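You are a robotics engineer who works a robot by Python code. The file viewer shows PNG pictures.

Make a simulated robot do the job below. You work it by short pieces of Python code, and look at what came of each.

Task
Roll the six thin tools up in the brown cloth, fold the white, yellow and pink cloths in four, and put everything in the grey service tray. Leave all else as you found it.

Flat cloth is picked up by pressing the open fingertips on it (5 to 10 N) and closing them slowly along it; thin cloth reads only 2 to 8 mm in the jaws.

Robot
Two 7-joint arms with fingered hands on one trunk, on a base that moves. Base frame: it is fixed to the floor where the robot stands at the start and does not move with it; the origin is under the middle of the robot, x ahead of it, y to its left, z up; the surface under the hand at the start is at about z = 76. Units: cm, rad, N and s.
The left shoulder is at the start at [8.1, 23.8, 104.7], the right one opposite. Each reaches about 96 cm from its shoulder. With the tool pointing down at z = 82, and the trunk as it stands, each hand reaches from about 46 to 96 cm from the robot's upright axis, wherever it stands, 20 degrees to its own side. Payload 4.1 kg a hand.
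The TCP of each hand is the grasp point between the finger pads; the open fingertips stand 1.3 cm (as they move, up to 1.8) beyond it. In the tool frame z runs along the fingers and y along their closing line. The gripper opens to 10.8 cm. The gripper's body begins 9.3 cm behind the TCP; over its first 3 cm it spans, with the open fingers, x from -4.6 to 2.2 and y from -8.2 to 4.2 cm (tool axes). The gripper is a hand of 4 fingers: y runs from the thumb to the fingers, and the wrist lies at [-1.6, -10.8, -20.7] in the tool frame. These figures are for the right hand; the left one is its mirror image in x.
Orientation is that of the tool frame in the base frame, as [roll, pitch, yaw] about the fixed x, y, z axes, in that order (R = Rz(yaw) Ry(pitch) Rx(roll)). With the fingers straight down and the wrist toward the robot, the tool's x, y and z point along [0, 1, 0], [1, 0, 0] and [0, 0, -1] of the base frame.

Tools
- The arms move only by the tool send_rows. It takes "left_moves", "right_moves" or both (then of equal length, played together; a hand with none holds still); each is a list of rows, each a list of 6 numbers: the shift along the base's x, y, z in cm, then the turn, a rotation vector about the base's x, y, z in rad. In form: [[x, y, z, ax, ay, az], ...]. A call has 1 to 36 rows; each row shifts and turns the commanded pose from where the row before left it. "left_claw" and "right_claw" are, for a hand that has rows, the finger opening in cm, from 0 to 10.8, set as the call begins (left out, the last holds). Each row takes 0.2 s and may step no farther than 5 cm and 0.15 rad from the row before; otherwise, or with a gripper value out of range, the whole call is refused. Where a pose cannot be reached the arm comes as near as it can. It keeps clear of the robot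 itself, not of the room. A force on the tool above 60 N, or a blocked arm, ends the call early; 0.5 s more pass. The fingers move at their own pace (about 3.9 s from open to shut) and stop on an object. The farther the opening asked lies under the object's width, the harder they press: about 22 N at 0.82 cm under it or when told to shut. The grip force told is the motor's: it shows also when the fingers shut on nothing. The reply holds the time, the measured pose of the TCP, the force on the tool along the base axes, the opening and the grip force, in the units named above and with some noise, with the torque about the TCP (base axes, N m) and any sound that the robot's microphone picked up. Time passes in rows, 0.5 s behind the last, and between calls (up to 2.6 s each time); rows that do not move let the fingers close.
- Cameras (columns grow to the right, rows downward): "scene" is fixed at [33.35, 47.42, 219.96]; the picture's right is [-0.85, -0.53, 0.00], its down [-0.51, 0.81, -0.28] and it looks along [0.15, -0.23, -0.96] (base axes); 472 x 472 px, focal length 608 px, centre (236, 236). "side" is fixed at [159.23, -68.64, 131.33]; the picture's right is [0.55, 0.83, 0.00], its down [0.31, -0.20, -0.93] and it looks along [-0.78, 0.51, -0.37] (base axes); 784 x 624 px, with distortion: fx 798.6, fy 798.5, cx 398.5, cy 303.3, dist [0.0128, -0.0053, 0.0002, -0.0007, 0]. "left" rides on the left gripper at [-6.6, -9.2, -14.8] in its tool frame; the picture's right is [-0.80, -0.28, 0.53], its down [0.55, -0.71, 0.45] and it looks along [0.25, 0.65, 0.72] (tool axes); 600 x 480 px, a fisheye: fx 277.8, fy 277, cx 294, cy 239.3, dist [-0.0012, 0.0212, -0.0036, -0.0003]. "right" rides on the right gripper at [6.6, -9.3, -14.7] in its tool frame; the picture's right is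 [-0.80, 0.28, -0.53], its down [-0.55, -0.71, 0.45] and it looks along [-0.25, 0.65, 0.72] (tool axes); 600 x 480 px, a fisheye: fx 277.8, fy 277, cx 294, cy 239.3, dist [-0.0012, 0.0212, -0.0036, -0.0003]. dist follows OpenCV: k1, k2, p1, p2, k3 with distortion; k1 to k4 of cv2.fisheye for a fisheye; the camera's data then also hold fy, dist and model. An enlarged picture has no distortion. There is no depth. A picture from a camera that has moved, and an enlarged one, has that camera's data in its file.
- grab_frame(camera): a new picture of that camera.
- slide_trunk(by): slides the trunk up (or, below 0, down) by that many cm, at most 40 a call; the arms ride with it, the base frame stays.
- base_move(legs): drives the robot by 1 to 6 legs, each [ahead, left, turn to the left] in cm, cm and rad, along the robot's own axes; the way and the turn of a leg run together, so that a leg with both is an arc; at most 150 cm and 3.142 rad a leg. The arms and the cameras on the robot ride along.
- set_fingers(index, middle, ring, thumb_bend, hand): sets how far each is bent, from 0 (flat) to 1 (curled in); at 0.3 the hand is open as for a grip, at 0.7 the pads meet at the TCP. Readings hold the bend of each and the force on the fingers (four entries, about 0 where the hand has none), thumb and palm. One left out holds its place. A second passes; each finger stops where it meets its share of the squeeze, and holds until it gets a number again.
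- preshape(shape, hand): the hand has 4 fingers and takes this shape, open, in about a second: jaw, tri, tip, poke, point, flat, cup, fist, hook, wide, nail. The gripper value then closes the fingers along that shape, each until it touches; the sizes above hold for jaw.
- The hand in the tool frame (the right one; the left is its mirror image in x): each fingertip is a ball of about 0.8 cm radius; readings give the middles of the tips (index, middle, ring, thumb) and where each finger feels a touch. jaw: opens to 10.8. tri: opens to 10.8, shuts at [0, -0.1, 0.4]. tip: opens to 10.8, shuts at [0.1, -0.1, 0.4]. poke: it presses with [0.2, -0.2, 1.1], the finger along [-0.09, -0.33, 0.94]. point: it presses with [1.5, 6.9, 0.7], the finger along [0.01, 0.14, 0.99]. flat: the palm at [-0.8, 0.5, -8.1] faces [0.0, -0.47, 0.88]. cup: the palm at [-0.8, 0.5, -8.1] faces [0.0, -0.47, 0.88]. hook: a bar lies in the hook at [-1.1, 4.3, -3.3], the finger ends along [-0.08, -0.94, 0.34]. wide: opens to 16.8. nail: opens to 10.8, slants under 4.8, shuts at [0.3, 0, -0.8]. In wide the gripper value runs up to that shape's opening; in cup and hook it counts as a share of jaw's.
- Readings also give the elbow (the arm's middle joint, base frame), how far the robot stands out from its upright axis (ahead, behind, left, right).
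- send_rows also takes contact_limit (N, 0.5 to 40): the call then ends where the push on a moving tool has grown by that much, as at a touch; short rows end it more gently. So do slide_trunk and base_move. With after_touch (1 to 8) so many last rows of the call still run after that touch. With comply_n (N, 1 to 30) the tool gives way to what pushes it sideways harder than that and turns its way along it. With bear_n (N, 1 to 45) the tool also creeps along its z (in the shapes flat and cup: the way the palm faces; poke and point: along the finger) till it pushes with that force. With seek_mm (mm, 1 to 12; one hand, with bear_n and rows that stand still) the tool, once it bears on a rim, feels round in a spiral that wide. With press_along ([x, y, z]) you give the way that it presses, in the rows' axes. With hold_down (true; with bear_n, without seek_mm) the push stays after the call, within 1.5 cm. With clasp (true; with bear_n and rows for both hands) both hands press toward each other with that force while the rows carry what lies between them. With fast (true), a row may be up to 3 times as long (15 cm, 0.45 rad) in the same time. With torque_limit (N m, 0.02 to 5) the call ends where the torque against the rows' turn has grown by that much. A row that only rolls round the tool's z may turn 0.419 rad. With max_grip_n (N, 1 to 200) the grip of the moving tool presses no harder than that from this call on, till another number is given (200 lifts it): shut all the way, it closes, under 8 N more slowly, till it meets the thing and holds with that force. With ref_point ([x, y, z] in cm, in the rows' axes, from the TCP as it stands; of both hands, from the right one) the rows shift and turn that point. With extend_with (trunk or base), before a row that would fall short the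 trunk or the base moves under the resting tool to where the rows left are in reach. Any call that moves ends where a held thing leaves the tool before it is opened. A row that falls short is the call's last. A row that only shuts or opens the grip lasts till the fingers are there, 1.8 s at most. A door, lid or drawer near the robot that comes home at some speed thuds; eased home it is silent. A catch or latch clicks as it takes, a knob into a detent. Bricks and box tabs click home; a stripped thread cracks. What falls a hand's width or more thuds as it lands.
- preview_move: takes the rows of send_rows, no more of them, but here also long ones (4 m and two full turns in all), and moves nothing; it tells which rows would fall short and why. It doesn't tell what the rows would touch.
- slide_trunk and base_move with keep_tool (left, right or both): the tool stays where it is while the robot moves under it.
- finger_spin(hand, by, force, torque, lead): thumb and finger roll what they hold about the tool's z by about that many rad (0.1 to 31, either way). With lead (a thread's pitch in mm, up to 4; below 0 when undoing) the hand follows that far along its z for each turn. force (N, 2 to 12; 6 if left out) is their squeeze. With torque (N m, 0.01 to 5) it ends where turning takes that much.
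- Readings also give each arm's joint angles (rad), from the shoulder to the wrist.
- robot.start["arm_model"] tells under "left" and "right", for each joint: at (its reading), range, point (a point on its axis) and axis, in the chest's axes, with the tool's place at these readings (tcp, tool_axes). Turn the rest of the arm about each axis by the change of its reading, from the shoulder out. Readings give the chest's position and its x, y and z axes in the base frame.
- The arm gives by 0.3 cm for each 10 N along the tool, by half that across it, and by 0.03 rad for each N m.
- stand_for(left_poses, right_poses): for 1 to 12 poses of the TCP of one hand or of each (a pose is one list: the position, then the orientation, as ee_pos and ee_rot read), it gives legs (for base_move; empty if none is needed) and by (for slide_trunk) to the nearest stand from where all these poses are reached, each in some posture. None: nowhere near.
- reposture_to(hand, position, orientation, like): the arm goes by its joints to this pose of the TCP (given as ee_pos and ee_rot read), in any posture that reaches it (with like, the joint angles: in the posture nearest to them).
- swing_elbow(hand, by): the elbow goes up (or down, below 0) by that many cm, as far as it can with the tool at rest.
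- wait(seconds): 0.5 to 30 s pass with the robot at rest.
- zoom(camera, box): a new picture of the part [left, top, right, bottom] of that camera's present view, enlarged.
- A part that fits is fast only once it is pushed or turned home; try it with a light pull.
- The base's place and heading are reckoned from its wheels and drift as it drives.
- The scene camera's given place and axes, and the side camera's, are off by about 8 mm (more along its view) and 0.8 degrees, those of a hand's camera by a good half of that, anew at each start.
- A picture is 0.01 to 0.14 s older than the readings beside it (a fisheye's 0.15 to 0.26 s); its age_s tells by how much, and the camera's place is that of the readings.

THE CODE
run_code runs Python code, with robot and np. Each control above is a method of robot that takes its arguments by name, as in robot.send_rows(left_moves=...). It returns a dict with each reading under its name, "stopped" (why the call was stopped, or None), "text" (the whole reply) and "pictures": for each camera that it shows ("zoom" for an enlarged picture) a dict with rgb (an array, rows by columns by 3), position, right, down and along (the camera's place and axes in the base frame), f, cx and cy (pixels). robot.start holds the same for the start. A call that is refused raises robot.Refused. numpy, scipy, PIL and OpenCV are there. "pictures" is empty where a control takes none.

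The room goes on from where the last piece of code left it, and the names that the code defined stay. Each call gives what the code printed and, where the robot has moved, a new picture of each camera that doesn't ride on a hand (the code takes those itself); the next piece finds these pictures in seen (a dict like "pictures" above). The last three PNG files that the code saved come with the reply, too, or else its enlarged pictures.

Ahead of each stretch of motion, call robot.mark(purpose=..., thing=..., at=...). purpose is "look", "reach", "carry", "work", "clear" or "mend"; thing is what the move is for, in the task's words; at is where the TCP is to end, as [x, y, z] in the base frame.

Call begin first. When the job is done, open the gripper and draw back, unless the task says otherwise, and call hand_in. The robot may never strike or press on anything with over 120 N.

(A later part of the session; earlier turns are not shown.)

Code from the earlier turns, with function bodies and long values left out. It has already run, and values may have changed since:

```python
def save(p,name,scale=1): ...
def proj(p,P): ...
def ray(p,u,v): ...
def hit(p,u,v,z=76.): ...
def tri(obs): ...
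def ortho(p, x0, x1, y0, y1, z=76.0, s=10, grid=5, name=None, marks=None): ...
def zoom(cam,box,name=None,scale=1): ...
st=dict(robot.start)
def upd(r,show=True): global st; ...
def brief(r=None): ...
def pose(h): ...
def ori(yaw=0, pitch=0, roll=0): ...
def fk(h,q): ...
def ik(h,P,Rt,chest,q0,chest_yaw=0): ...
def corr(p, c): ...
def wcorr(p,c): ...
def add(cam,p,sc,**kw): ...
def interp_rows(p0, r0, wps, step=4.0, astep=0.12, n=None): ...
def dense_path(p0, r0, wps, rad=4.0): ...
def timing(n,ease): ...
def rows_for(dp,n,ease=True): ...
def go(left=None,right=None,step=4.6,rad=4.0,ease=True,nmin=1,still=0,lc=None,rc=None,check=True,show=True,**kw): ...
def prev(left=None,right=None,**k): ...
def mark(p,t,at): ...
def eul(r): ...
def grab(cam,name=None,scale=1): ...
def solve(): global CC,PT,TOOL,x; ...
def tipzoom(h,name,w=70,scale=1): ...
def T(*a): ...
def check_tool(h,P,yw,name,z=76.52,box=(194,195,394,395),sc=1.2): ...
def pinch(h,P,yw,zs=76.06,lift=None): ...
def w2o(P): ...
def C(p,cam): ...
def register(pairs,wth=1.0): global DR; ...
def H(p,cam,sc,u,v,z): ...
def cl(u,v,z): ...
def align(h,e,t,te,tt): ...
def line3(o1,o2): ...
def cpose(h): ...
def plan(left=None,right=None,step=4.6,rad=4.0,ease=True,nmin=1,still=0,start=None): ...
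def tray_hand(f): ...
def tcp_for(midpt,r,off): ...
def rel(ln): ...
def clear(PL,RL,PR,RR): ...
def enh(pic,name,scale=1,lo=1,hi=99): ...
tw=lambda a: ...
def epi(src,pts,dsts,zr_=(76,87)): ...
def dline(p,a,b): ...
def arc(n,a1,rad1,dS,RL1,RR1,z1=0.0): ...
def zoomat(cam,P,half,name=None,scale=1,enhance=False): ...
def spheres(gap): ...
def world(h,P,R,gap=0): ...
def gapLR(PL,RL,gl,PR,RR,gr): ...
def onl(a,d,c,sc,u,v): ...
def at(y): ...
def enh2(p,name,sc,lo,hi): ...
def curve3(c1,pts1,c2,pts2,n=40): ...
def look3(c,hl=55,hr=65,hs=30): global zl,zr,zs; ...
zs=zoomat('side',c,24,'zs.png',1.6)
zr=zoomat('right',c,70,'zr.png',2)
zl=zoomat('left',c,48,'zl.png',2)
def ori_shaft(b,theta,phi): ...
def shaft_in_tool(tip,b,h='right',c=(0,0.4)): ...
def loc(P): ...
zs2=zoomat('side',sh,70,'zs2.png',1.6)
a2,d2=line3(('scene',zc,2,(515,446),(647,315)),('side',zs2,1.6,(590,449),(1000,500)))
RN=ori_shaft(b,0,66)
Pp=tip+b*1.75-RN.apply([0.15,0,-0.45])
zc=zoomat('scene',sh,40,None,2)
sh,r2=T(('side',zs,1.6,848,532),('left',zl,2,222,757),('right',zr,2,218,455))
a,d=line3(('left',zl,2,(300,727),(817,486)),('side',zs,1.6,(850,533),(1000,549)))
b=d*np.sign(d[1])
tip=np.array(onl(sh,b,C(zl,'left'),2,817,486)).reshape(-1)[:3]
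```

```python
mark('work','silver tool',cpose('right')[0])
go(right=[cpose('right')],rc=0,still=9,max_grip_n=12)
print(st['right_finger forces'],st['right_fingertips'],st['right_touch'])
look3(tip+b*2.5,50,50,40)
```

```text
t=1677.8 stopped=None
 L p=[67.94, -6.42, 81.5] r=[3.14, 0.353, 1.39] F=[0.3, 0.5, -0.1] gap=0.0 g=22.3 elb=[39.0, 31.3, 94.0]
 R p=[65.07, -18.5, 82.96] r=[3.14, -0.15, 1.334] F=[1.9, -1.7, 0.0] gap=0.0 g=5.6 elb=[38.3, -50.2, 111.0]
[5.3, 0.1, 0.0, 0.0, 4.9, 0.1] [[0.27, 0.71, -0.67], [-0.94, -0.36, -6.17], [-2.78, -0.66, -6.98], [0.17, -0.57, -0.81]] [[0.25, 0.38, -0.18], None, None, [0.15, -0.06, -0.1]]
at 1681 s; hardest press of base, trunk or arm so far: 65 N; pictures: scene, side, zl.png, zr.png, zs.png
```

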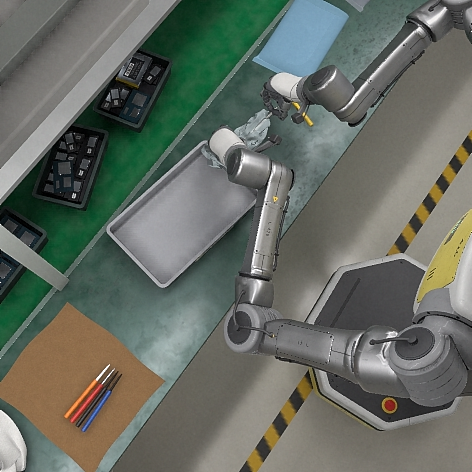

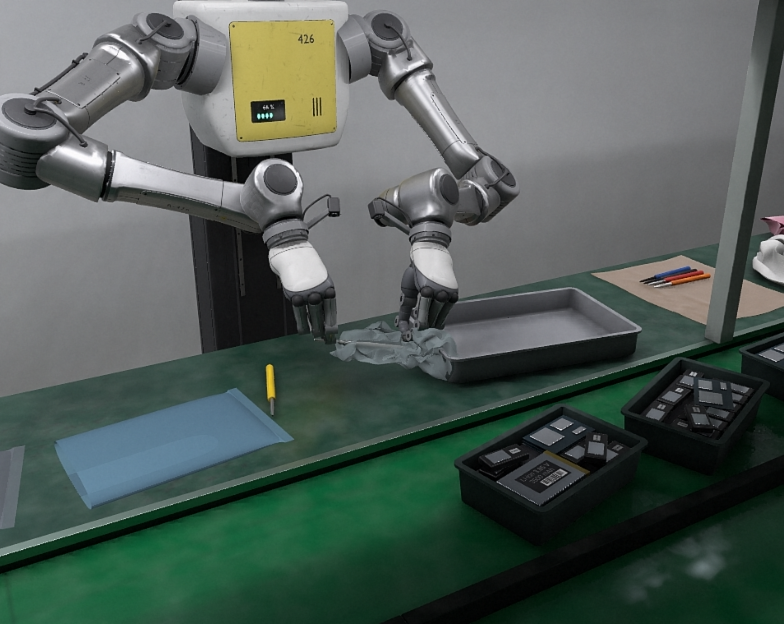

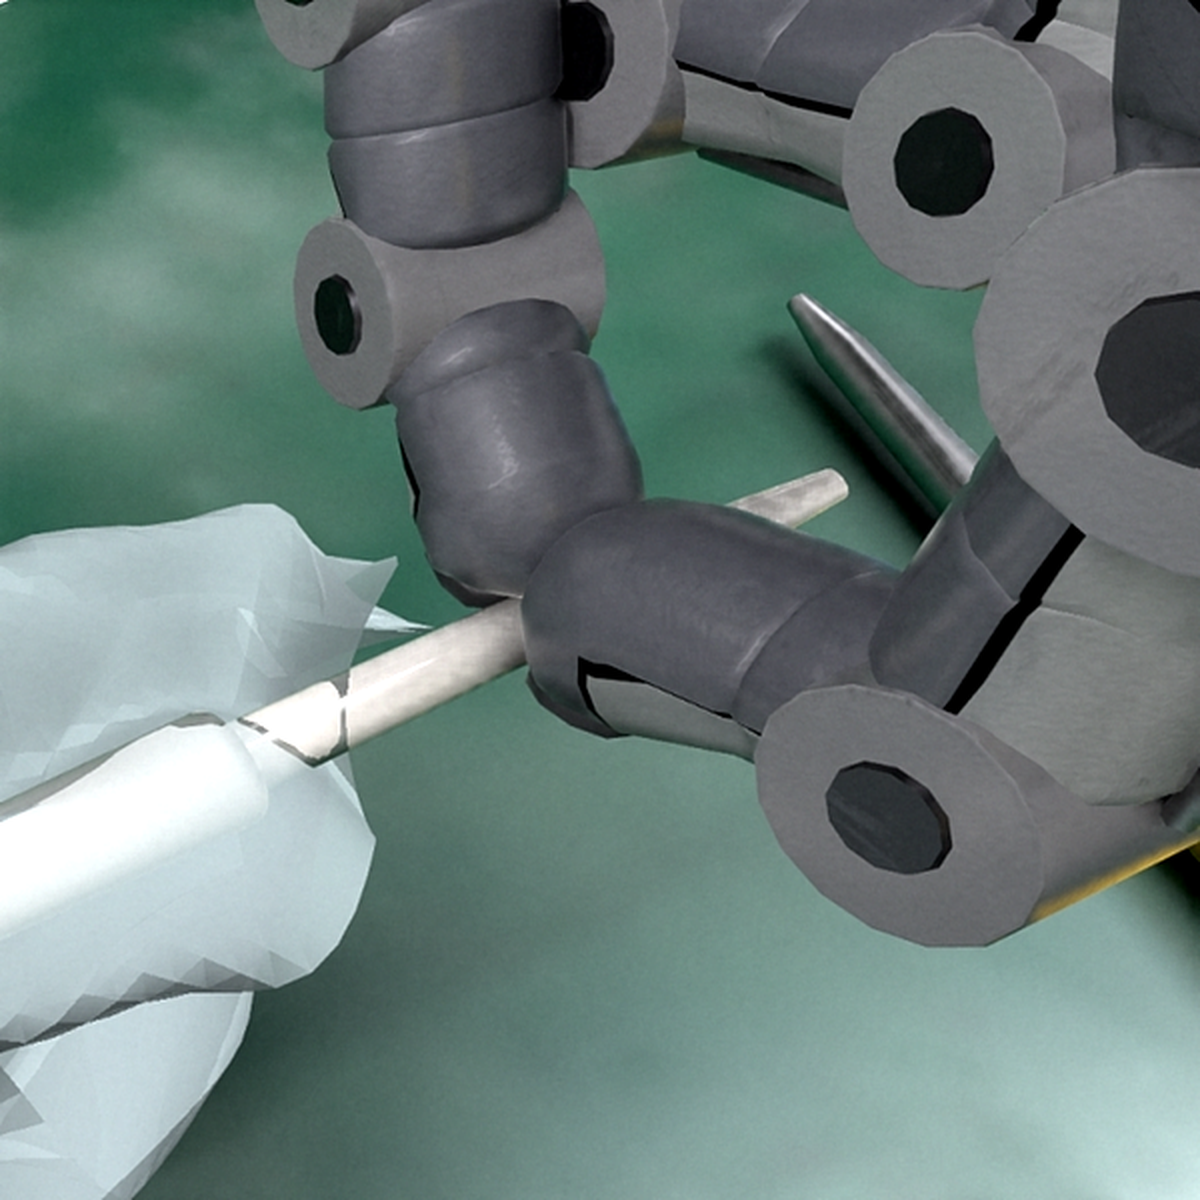

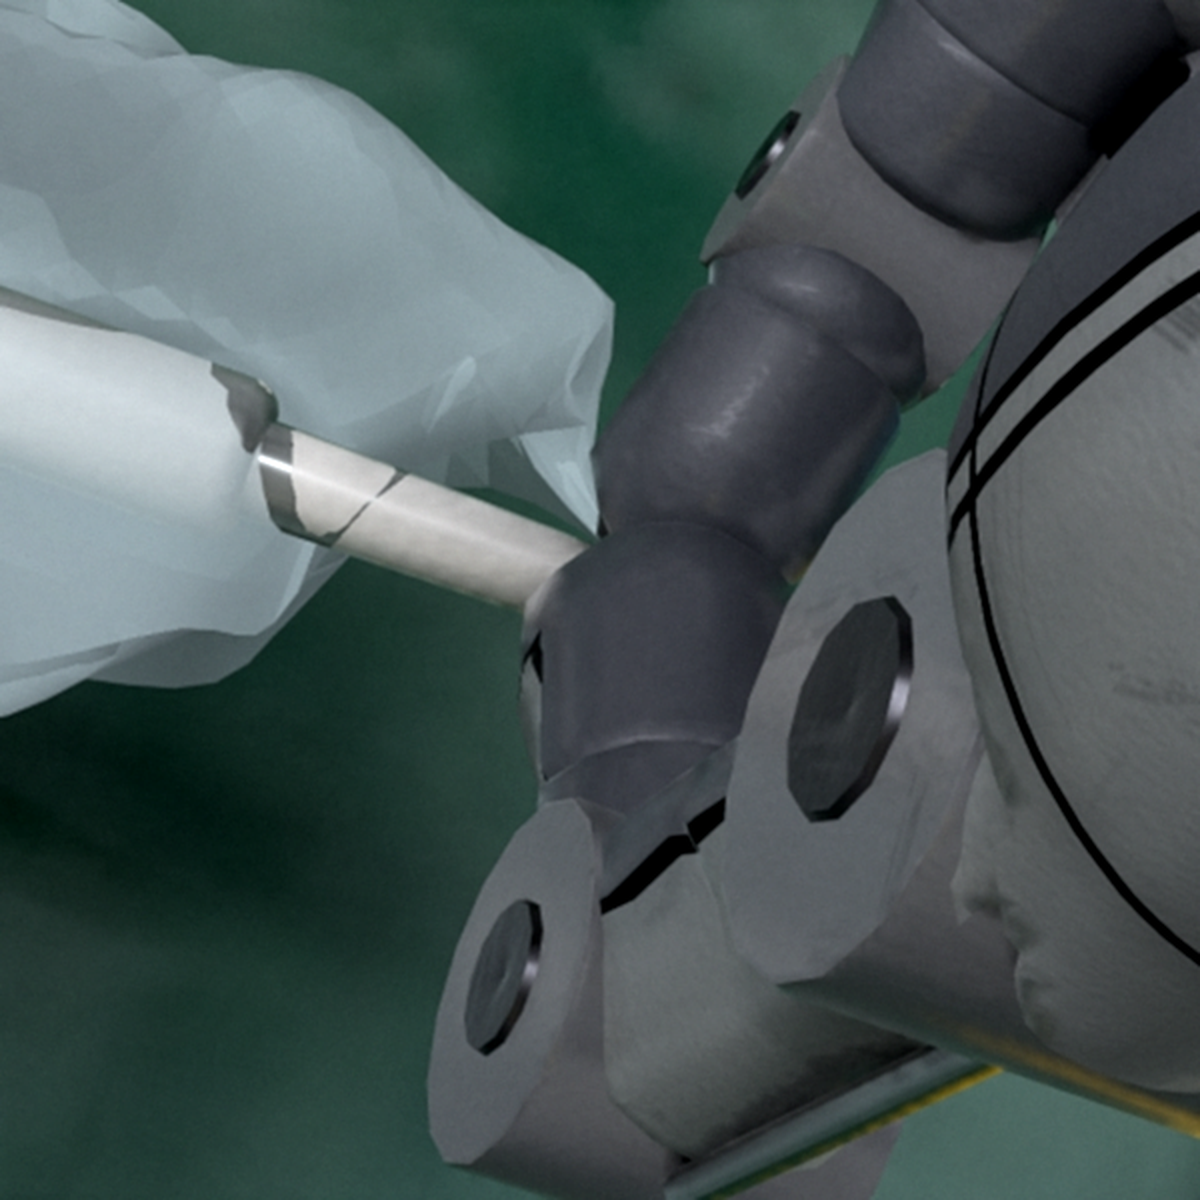

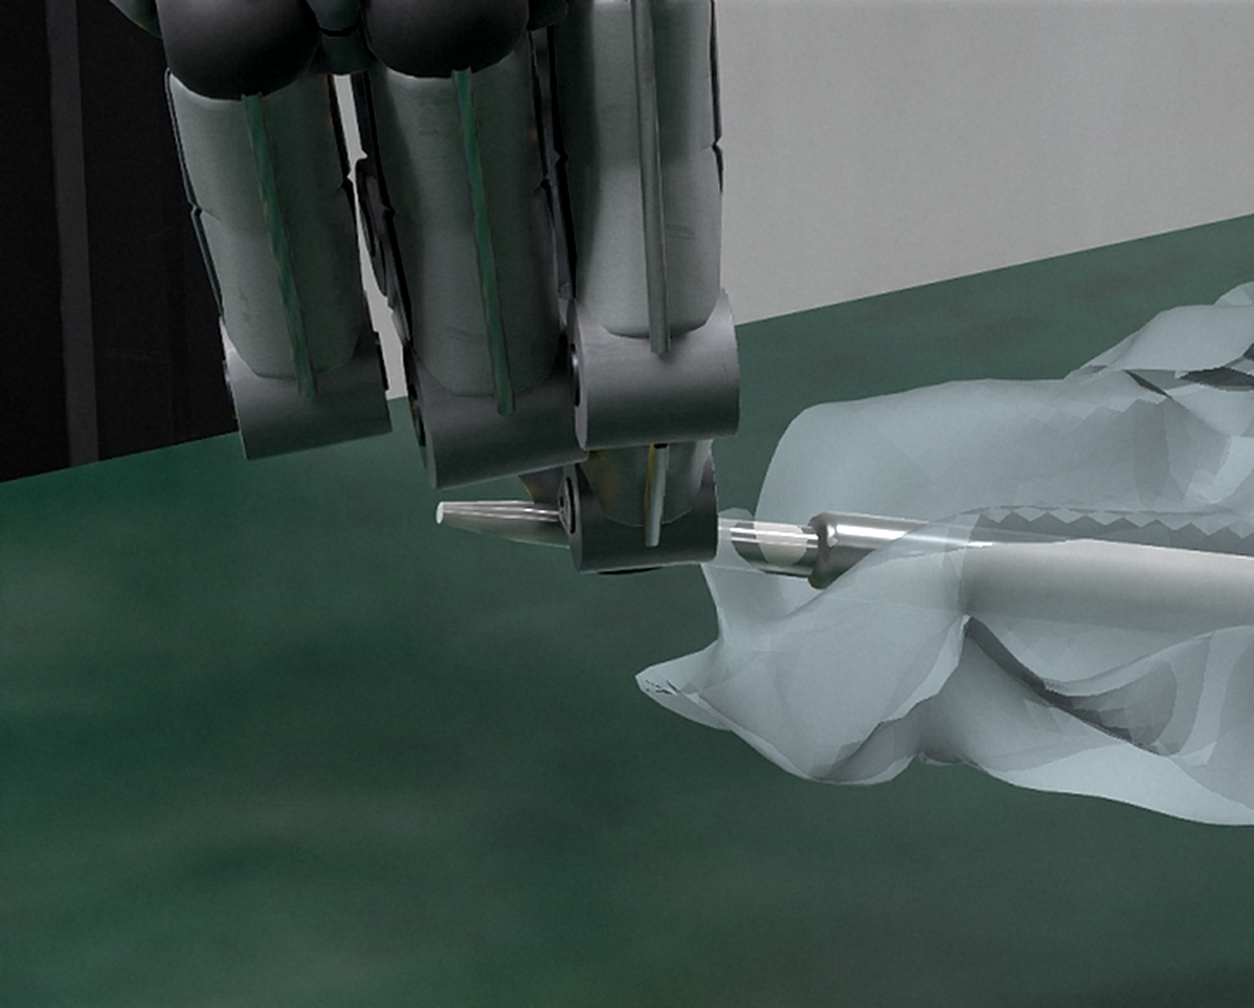

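```python
Pc,Rc=cpose('right')
RN2=ori(-11,0,15)
Pn=Pc+[0.3,-0.3,-2.0]
mark('work','silver tool',Pn)
go(right=[(Pn,RN2)],step=0.4,rad=0.05,rc=0,max_grip_n=25,still=1)
print(st['right_finger forces'],st['right_fingertips'],st['right_touch'])
look3(np.array([66,-16.5,81.3]),50,50,40)
```

```text
t=1682.9 stopped=None
 L p=[67.93, -6.43, 81.5] r=[-3.142, 0.353, 1.391] F=[0.1, -0.3, -0.5] gap=0.0 g=22.6 elb=[39.0, 31.3, 94.0]
 R p=[65.35, -18.82, 80.93] r=[-3.14, -0.258, 1.378] F=[3.0, -0.8, -0.1] gap=0.0 g=9.8 elb=[36.3, -51.6, 109.9]
[10.5, 0.0, 0.0, 0.0, 10.3, 0.0] [[0.27, 0.71, -0.67], [-0.87, -0.2, -6.28], [-2.71, -0.47, -6.99], [0.17, -0.57, -0.81]] [[0.46, 0.37, -0.09], None, None, [0.1, 0.0, -0.24]]
at 1686 s; hardest press of base, trunk or arm so far: 65 N; pictures: scene, side, zl.png, zr.png, zs.png
```

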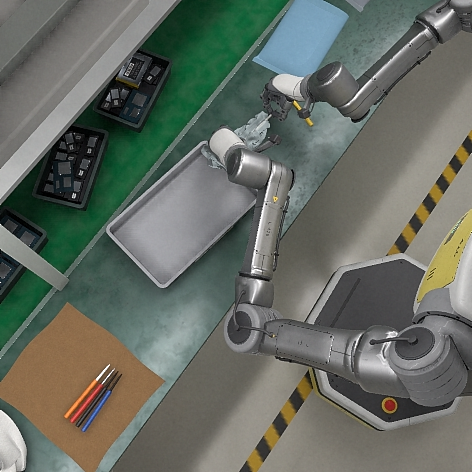

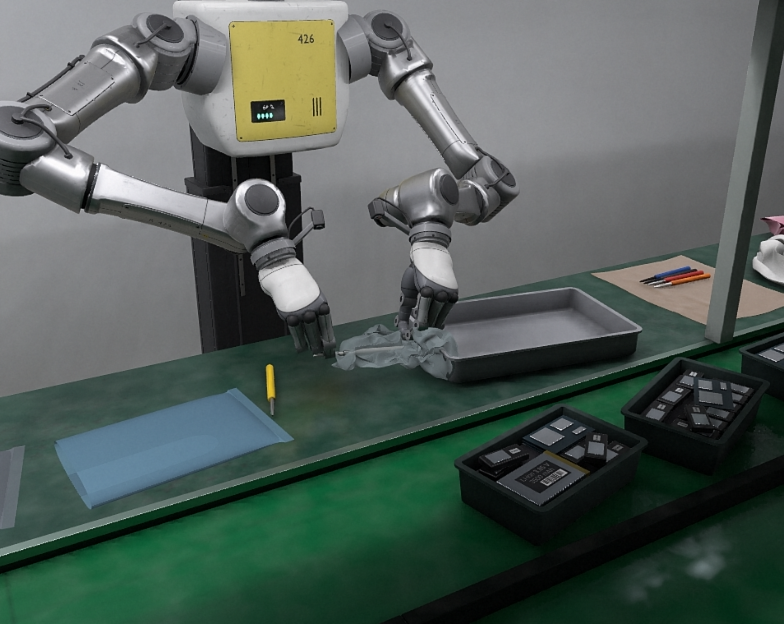

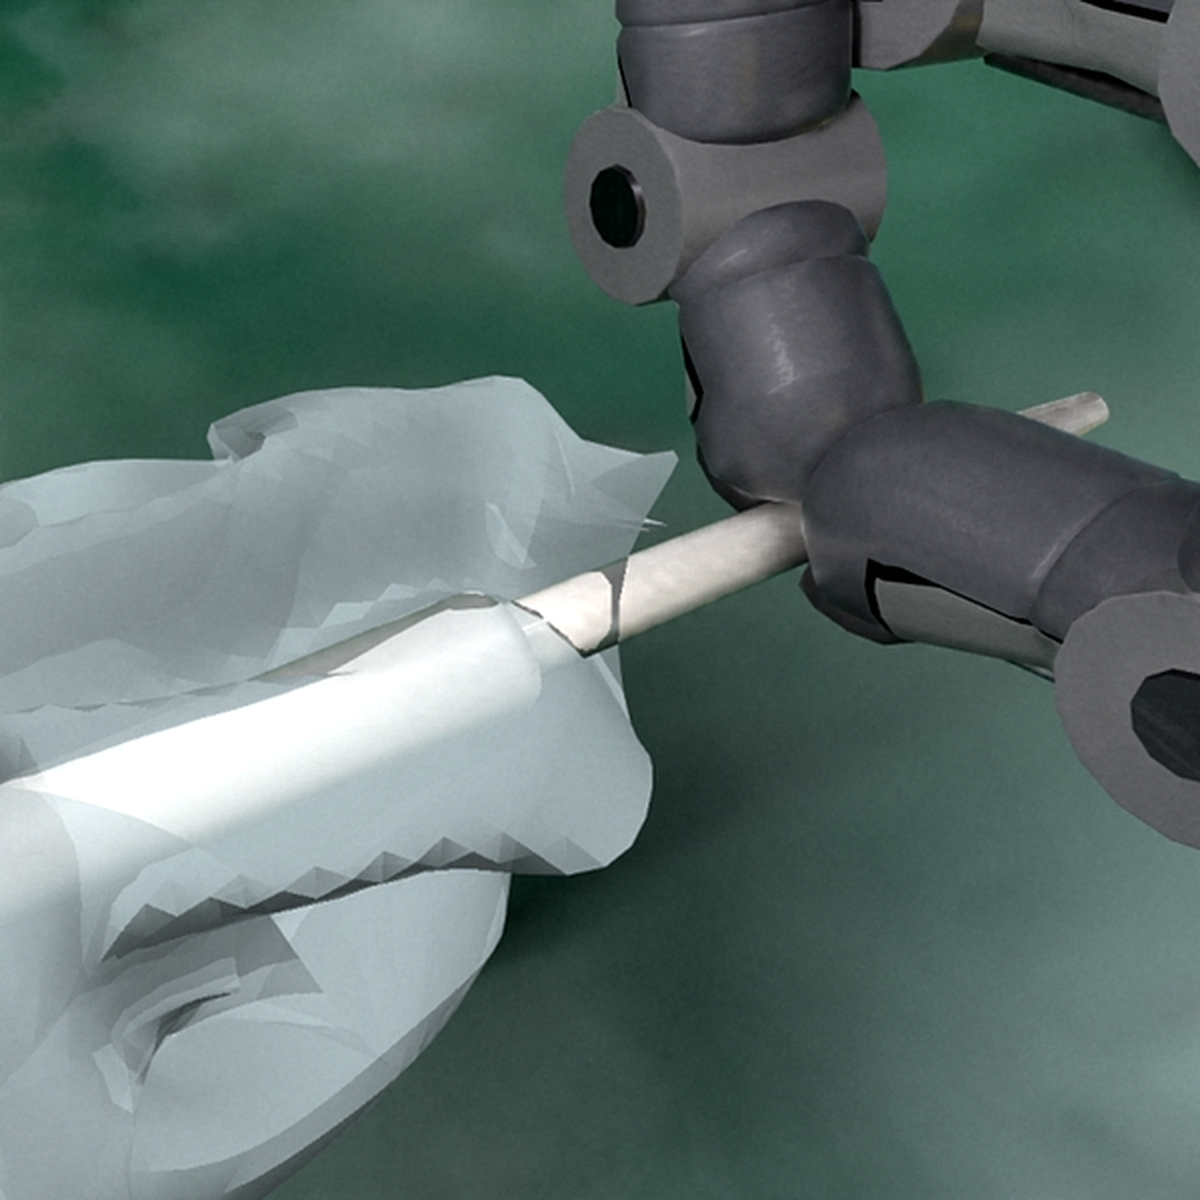

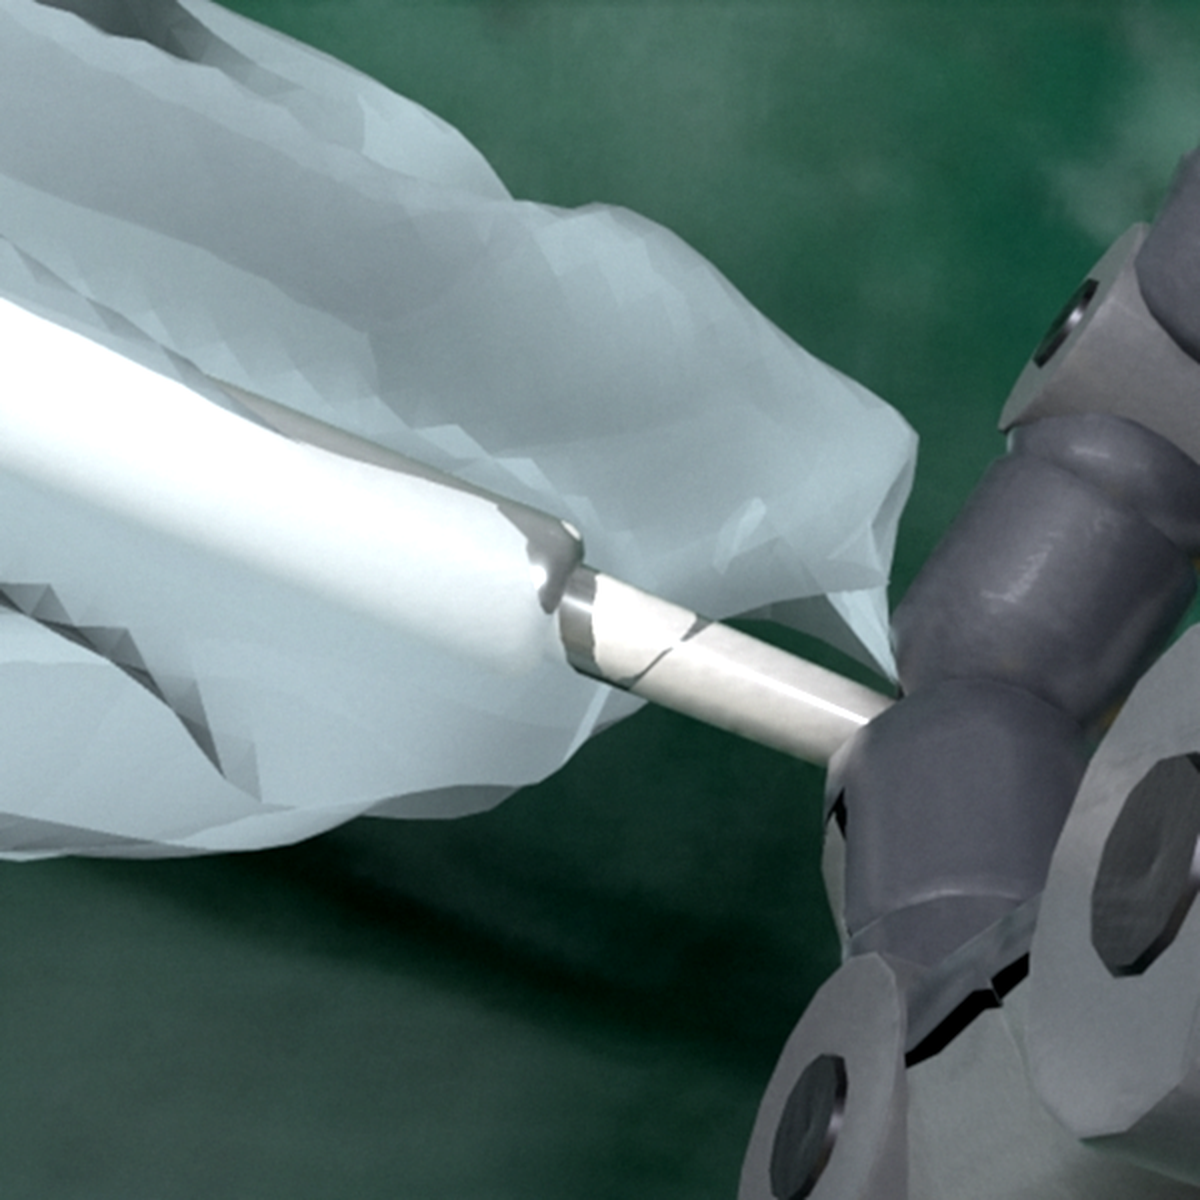

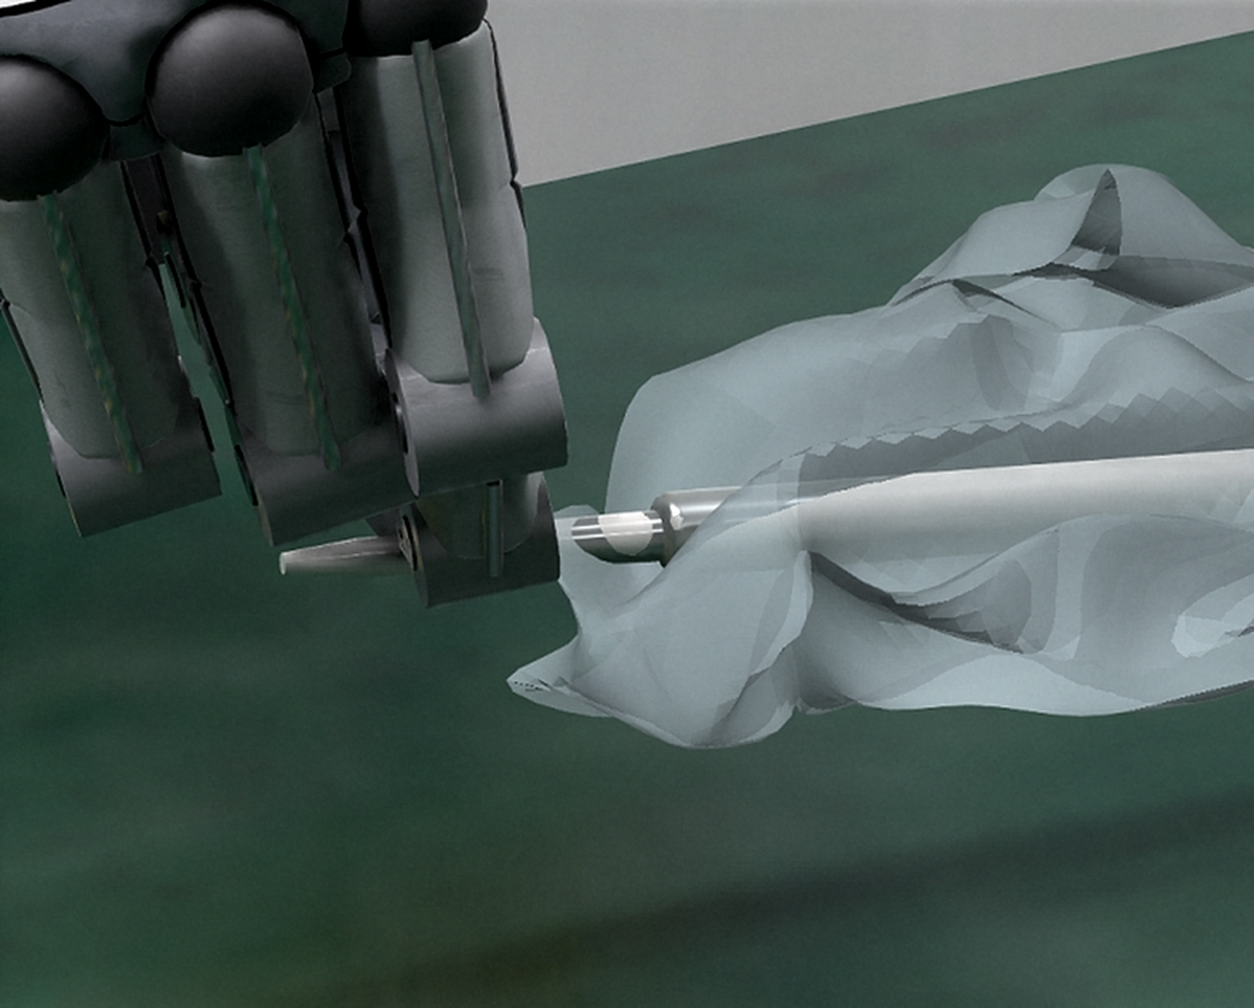

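```python
Pc,Rc=cpose('right')
Pn=Pc+[-0.3,-1.8,0]
go(right=[(Pn,Rc)],step=0.3,still=2)
print(st['right_finger forces'],st['right_fingertips'],st['right_touch'],st['right_mean force'],st['left_mean force'])
look3(np.array([65.8,-17.5,81.3]),55,55,40)
```

```text
t=1690.8 stopped=None
 L p=[67.91, -6.52, 81.5] r=[-3.142, 0.353, 1.391] F=[-0.4, -2.7, -0.2] gap=0.0 g=22.4 elb=[39.0, 31.3, 94.0]
 R p=[65.14, -20.51, 80.99] r=[-3.14, -0.258, 1.38] F=[2.5, 2.7, -1.8] gap=0.0 g=21.7 elb=[35.3, -52.6, 110.4]
[21.9, 0.0, 0.1, 0.0, 22.5, 0.1] [[0.27, 0.71, -0.67], [-0.87, -0.2, -6.28], [-2.72, -0.42, -7.09], [0.33, -0.41, -0.79]] [[0.4, 0.34, -0.21], None, None, [0.26, 0.08, -0.24]] [2.5, 2.8, -1.8] [-0.38, -2.77, -0.44]
at 1694 s; hardest press of base, trunk or arm so far: 65 N; pictures: scene, side, zl.png, zr.png, zs.png
```

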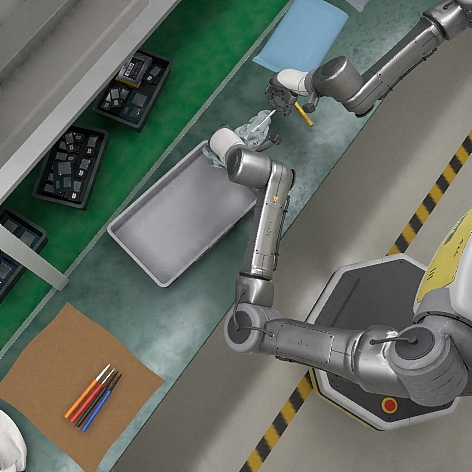

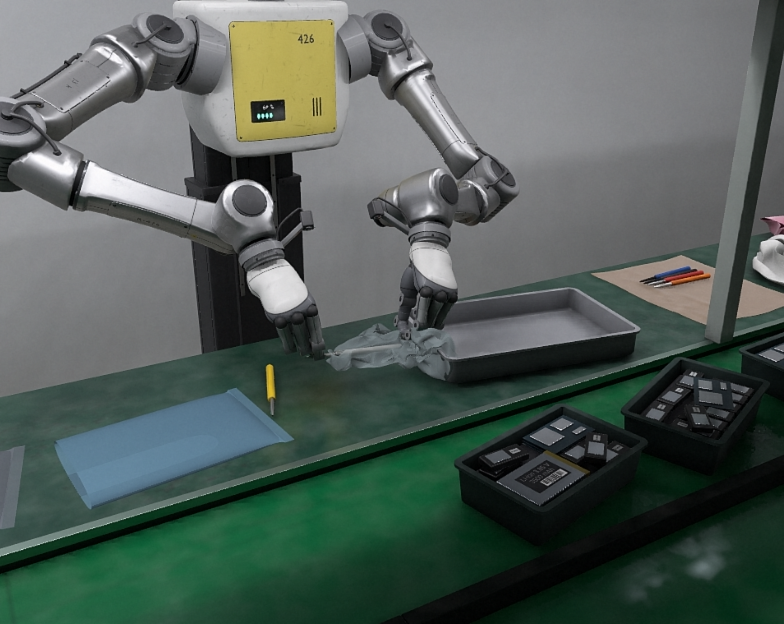

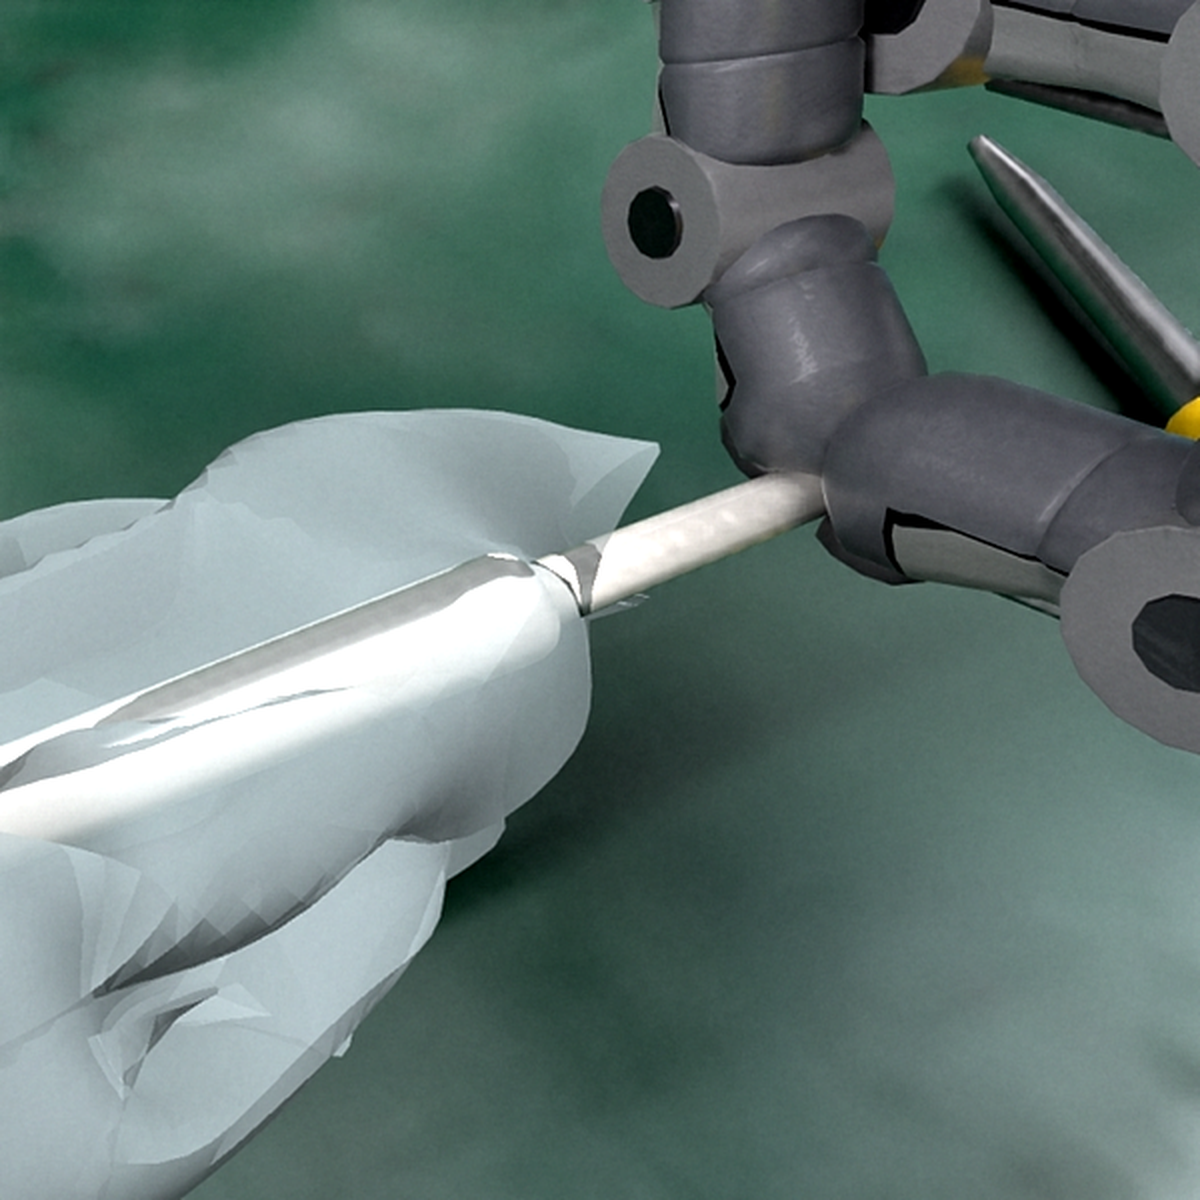

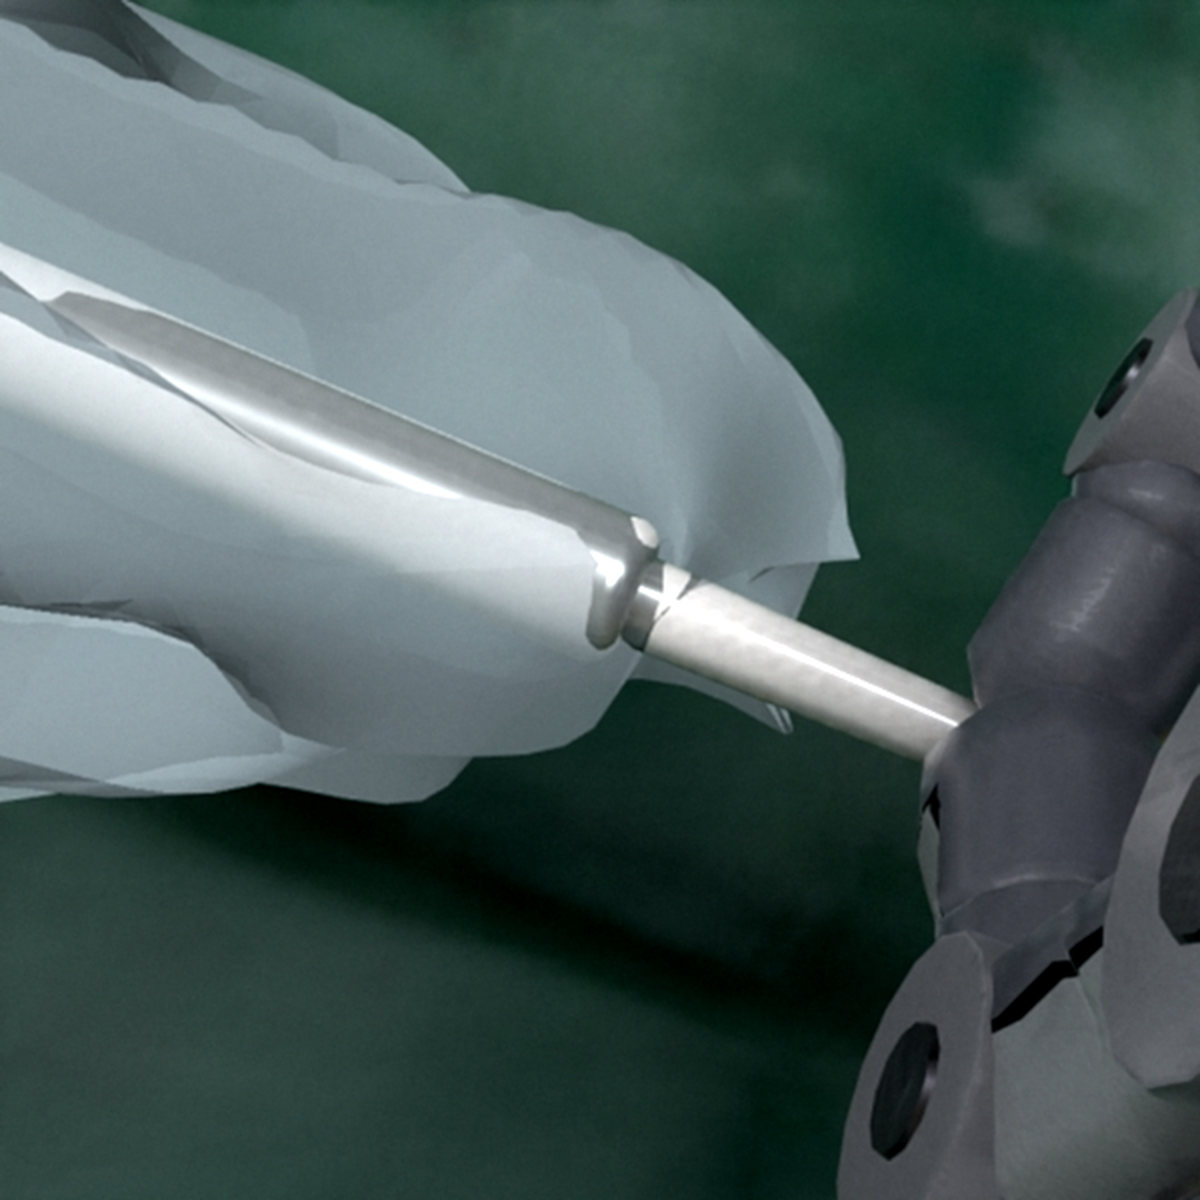

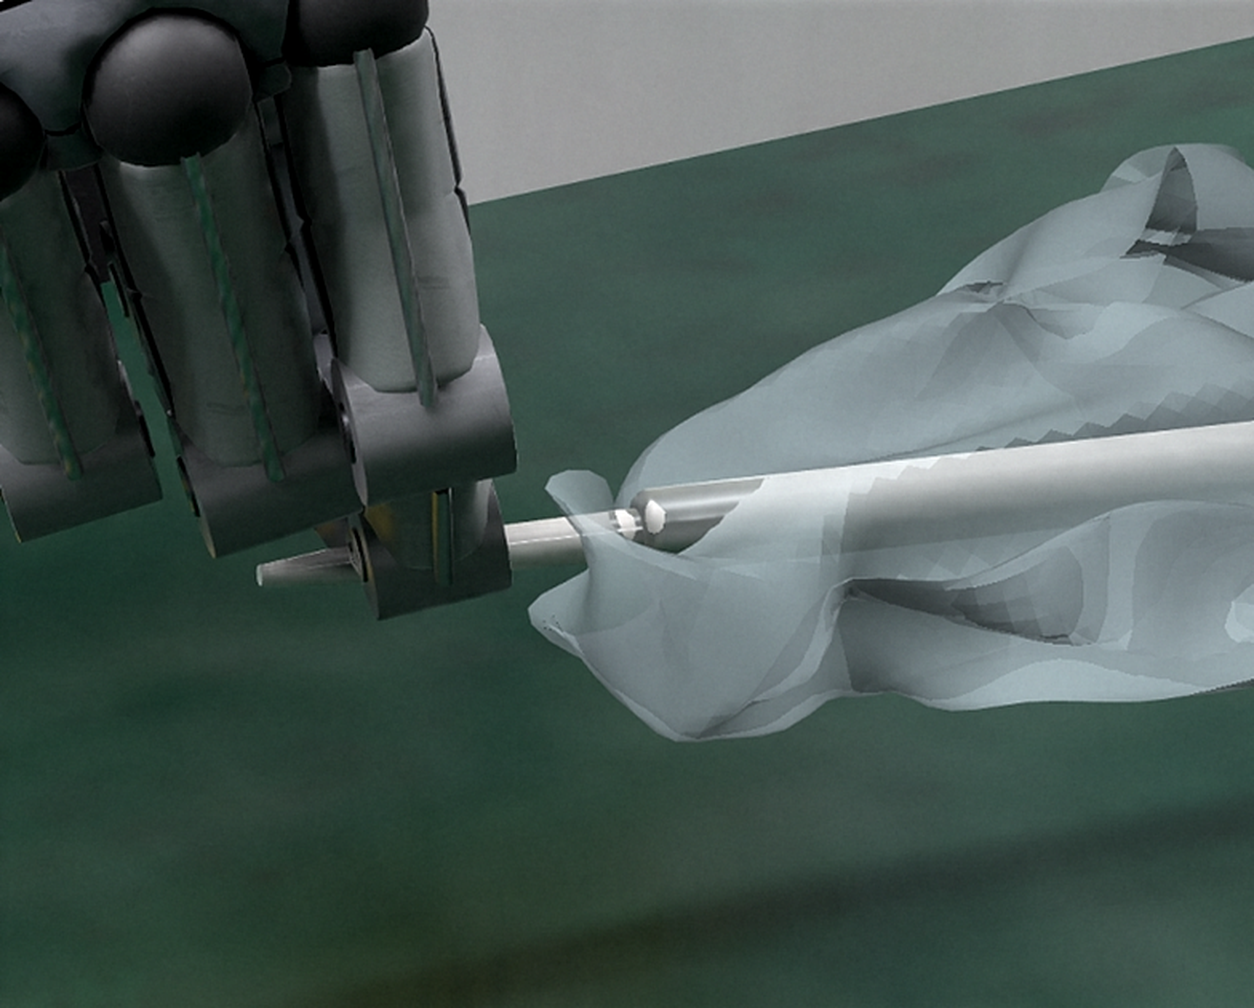

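```python
Pc,Rc=cpose('right'); PL,RL=cpose('left')
mark('work','silver tool',Pc+[-0.4,-2.0,-0.2])
r=robot.send_rows(right_moves=[[-0.2,-1.0,-0.1,0,0,0]]*2,left_moves=[[0.05,0.25,0.1,0,0,0]]*2,left_claw=0,right_claw=0,max_grip_n=40); upd(r,True)
print(st['right_finger forces'],st['right_fingertips'],st['right_touch'])
look3(np.array([65.6,-18.5,81.3]),65,65,50)
```

```text
t=1694.7 stopped=None
 L p=[67.88, -6.36, 81.63] r=[-3.142, 0.353, 1.389] F=[-3.2, -12.5, -2.5] gap=0.0 g=22.5 elb=[39.0, 31.4, 94.0]
 R p=[64.7, -22.12, 80.88] r=[-3.142, -0.264, 1.384] F=[4.6, 11.8, -0.8] gap=0.0 g=22.1 elb=[34.1, -53.6, 110.8]
[22.4, 0.0, 0.0, 0.1, 23.7, 0.0] [[0.27, 0.71, -0.67], [-0.87, -0.2, -6.28], [-2.72, -0.42, -7.09], [0.33, -0.41, -0.79]] [[0.34, 0.34, -0.18], None, None, [0.17, 0.05, -0.23]]
at 1698 s; hardest press of base, trunk or arm so far: 65 N; pictures: scene, side, zl.png, zr.png, zs.png
```

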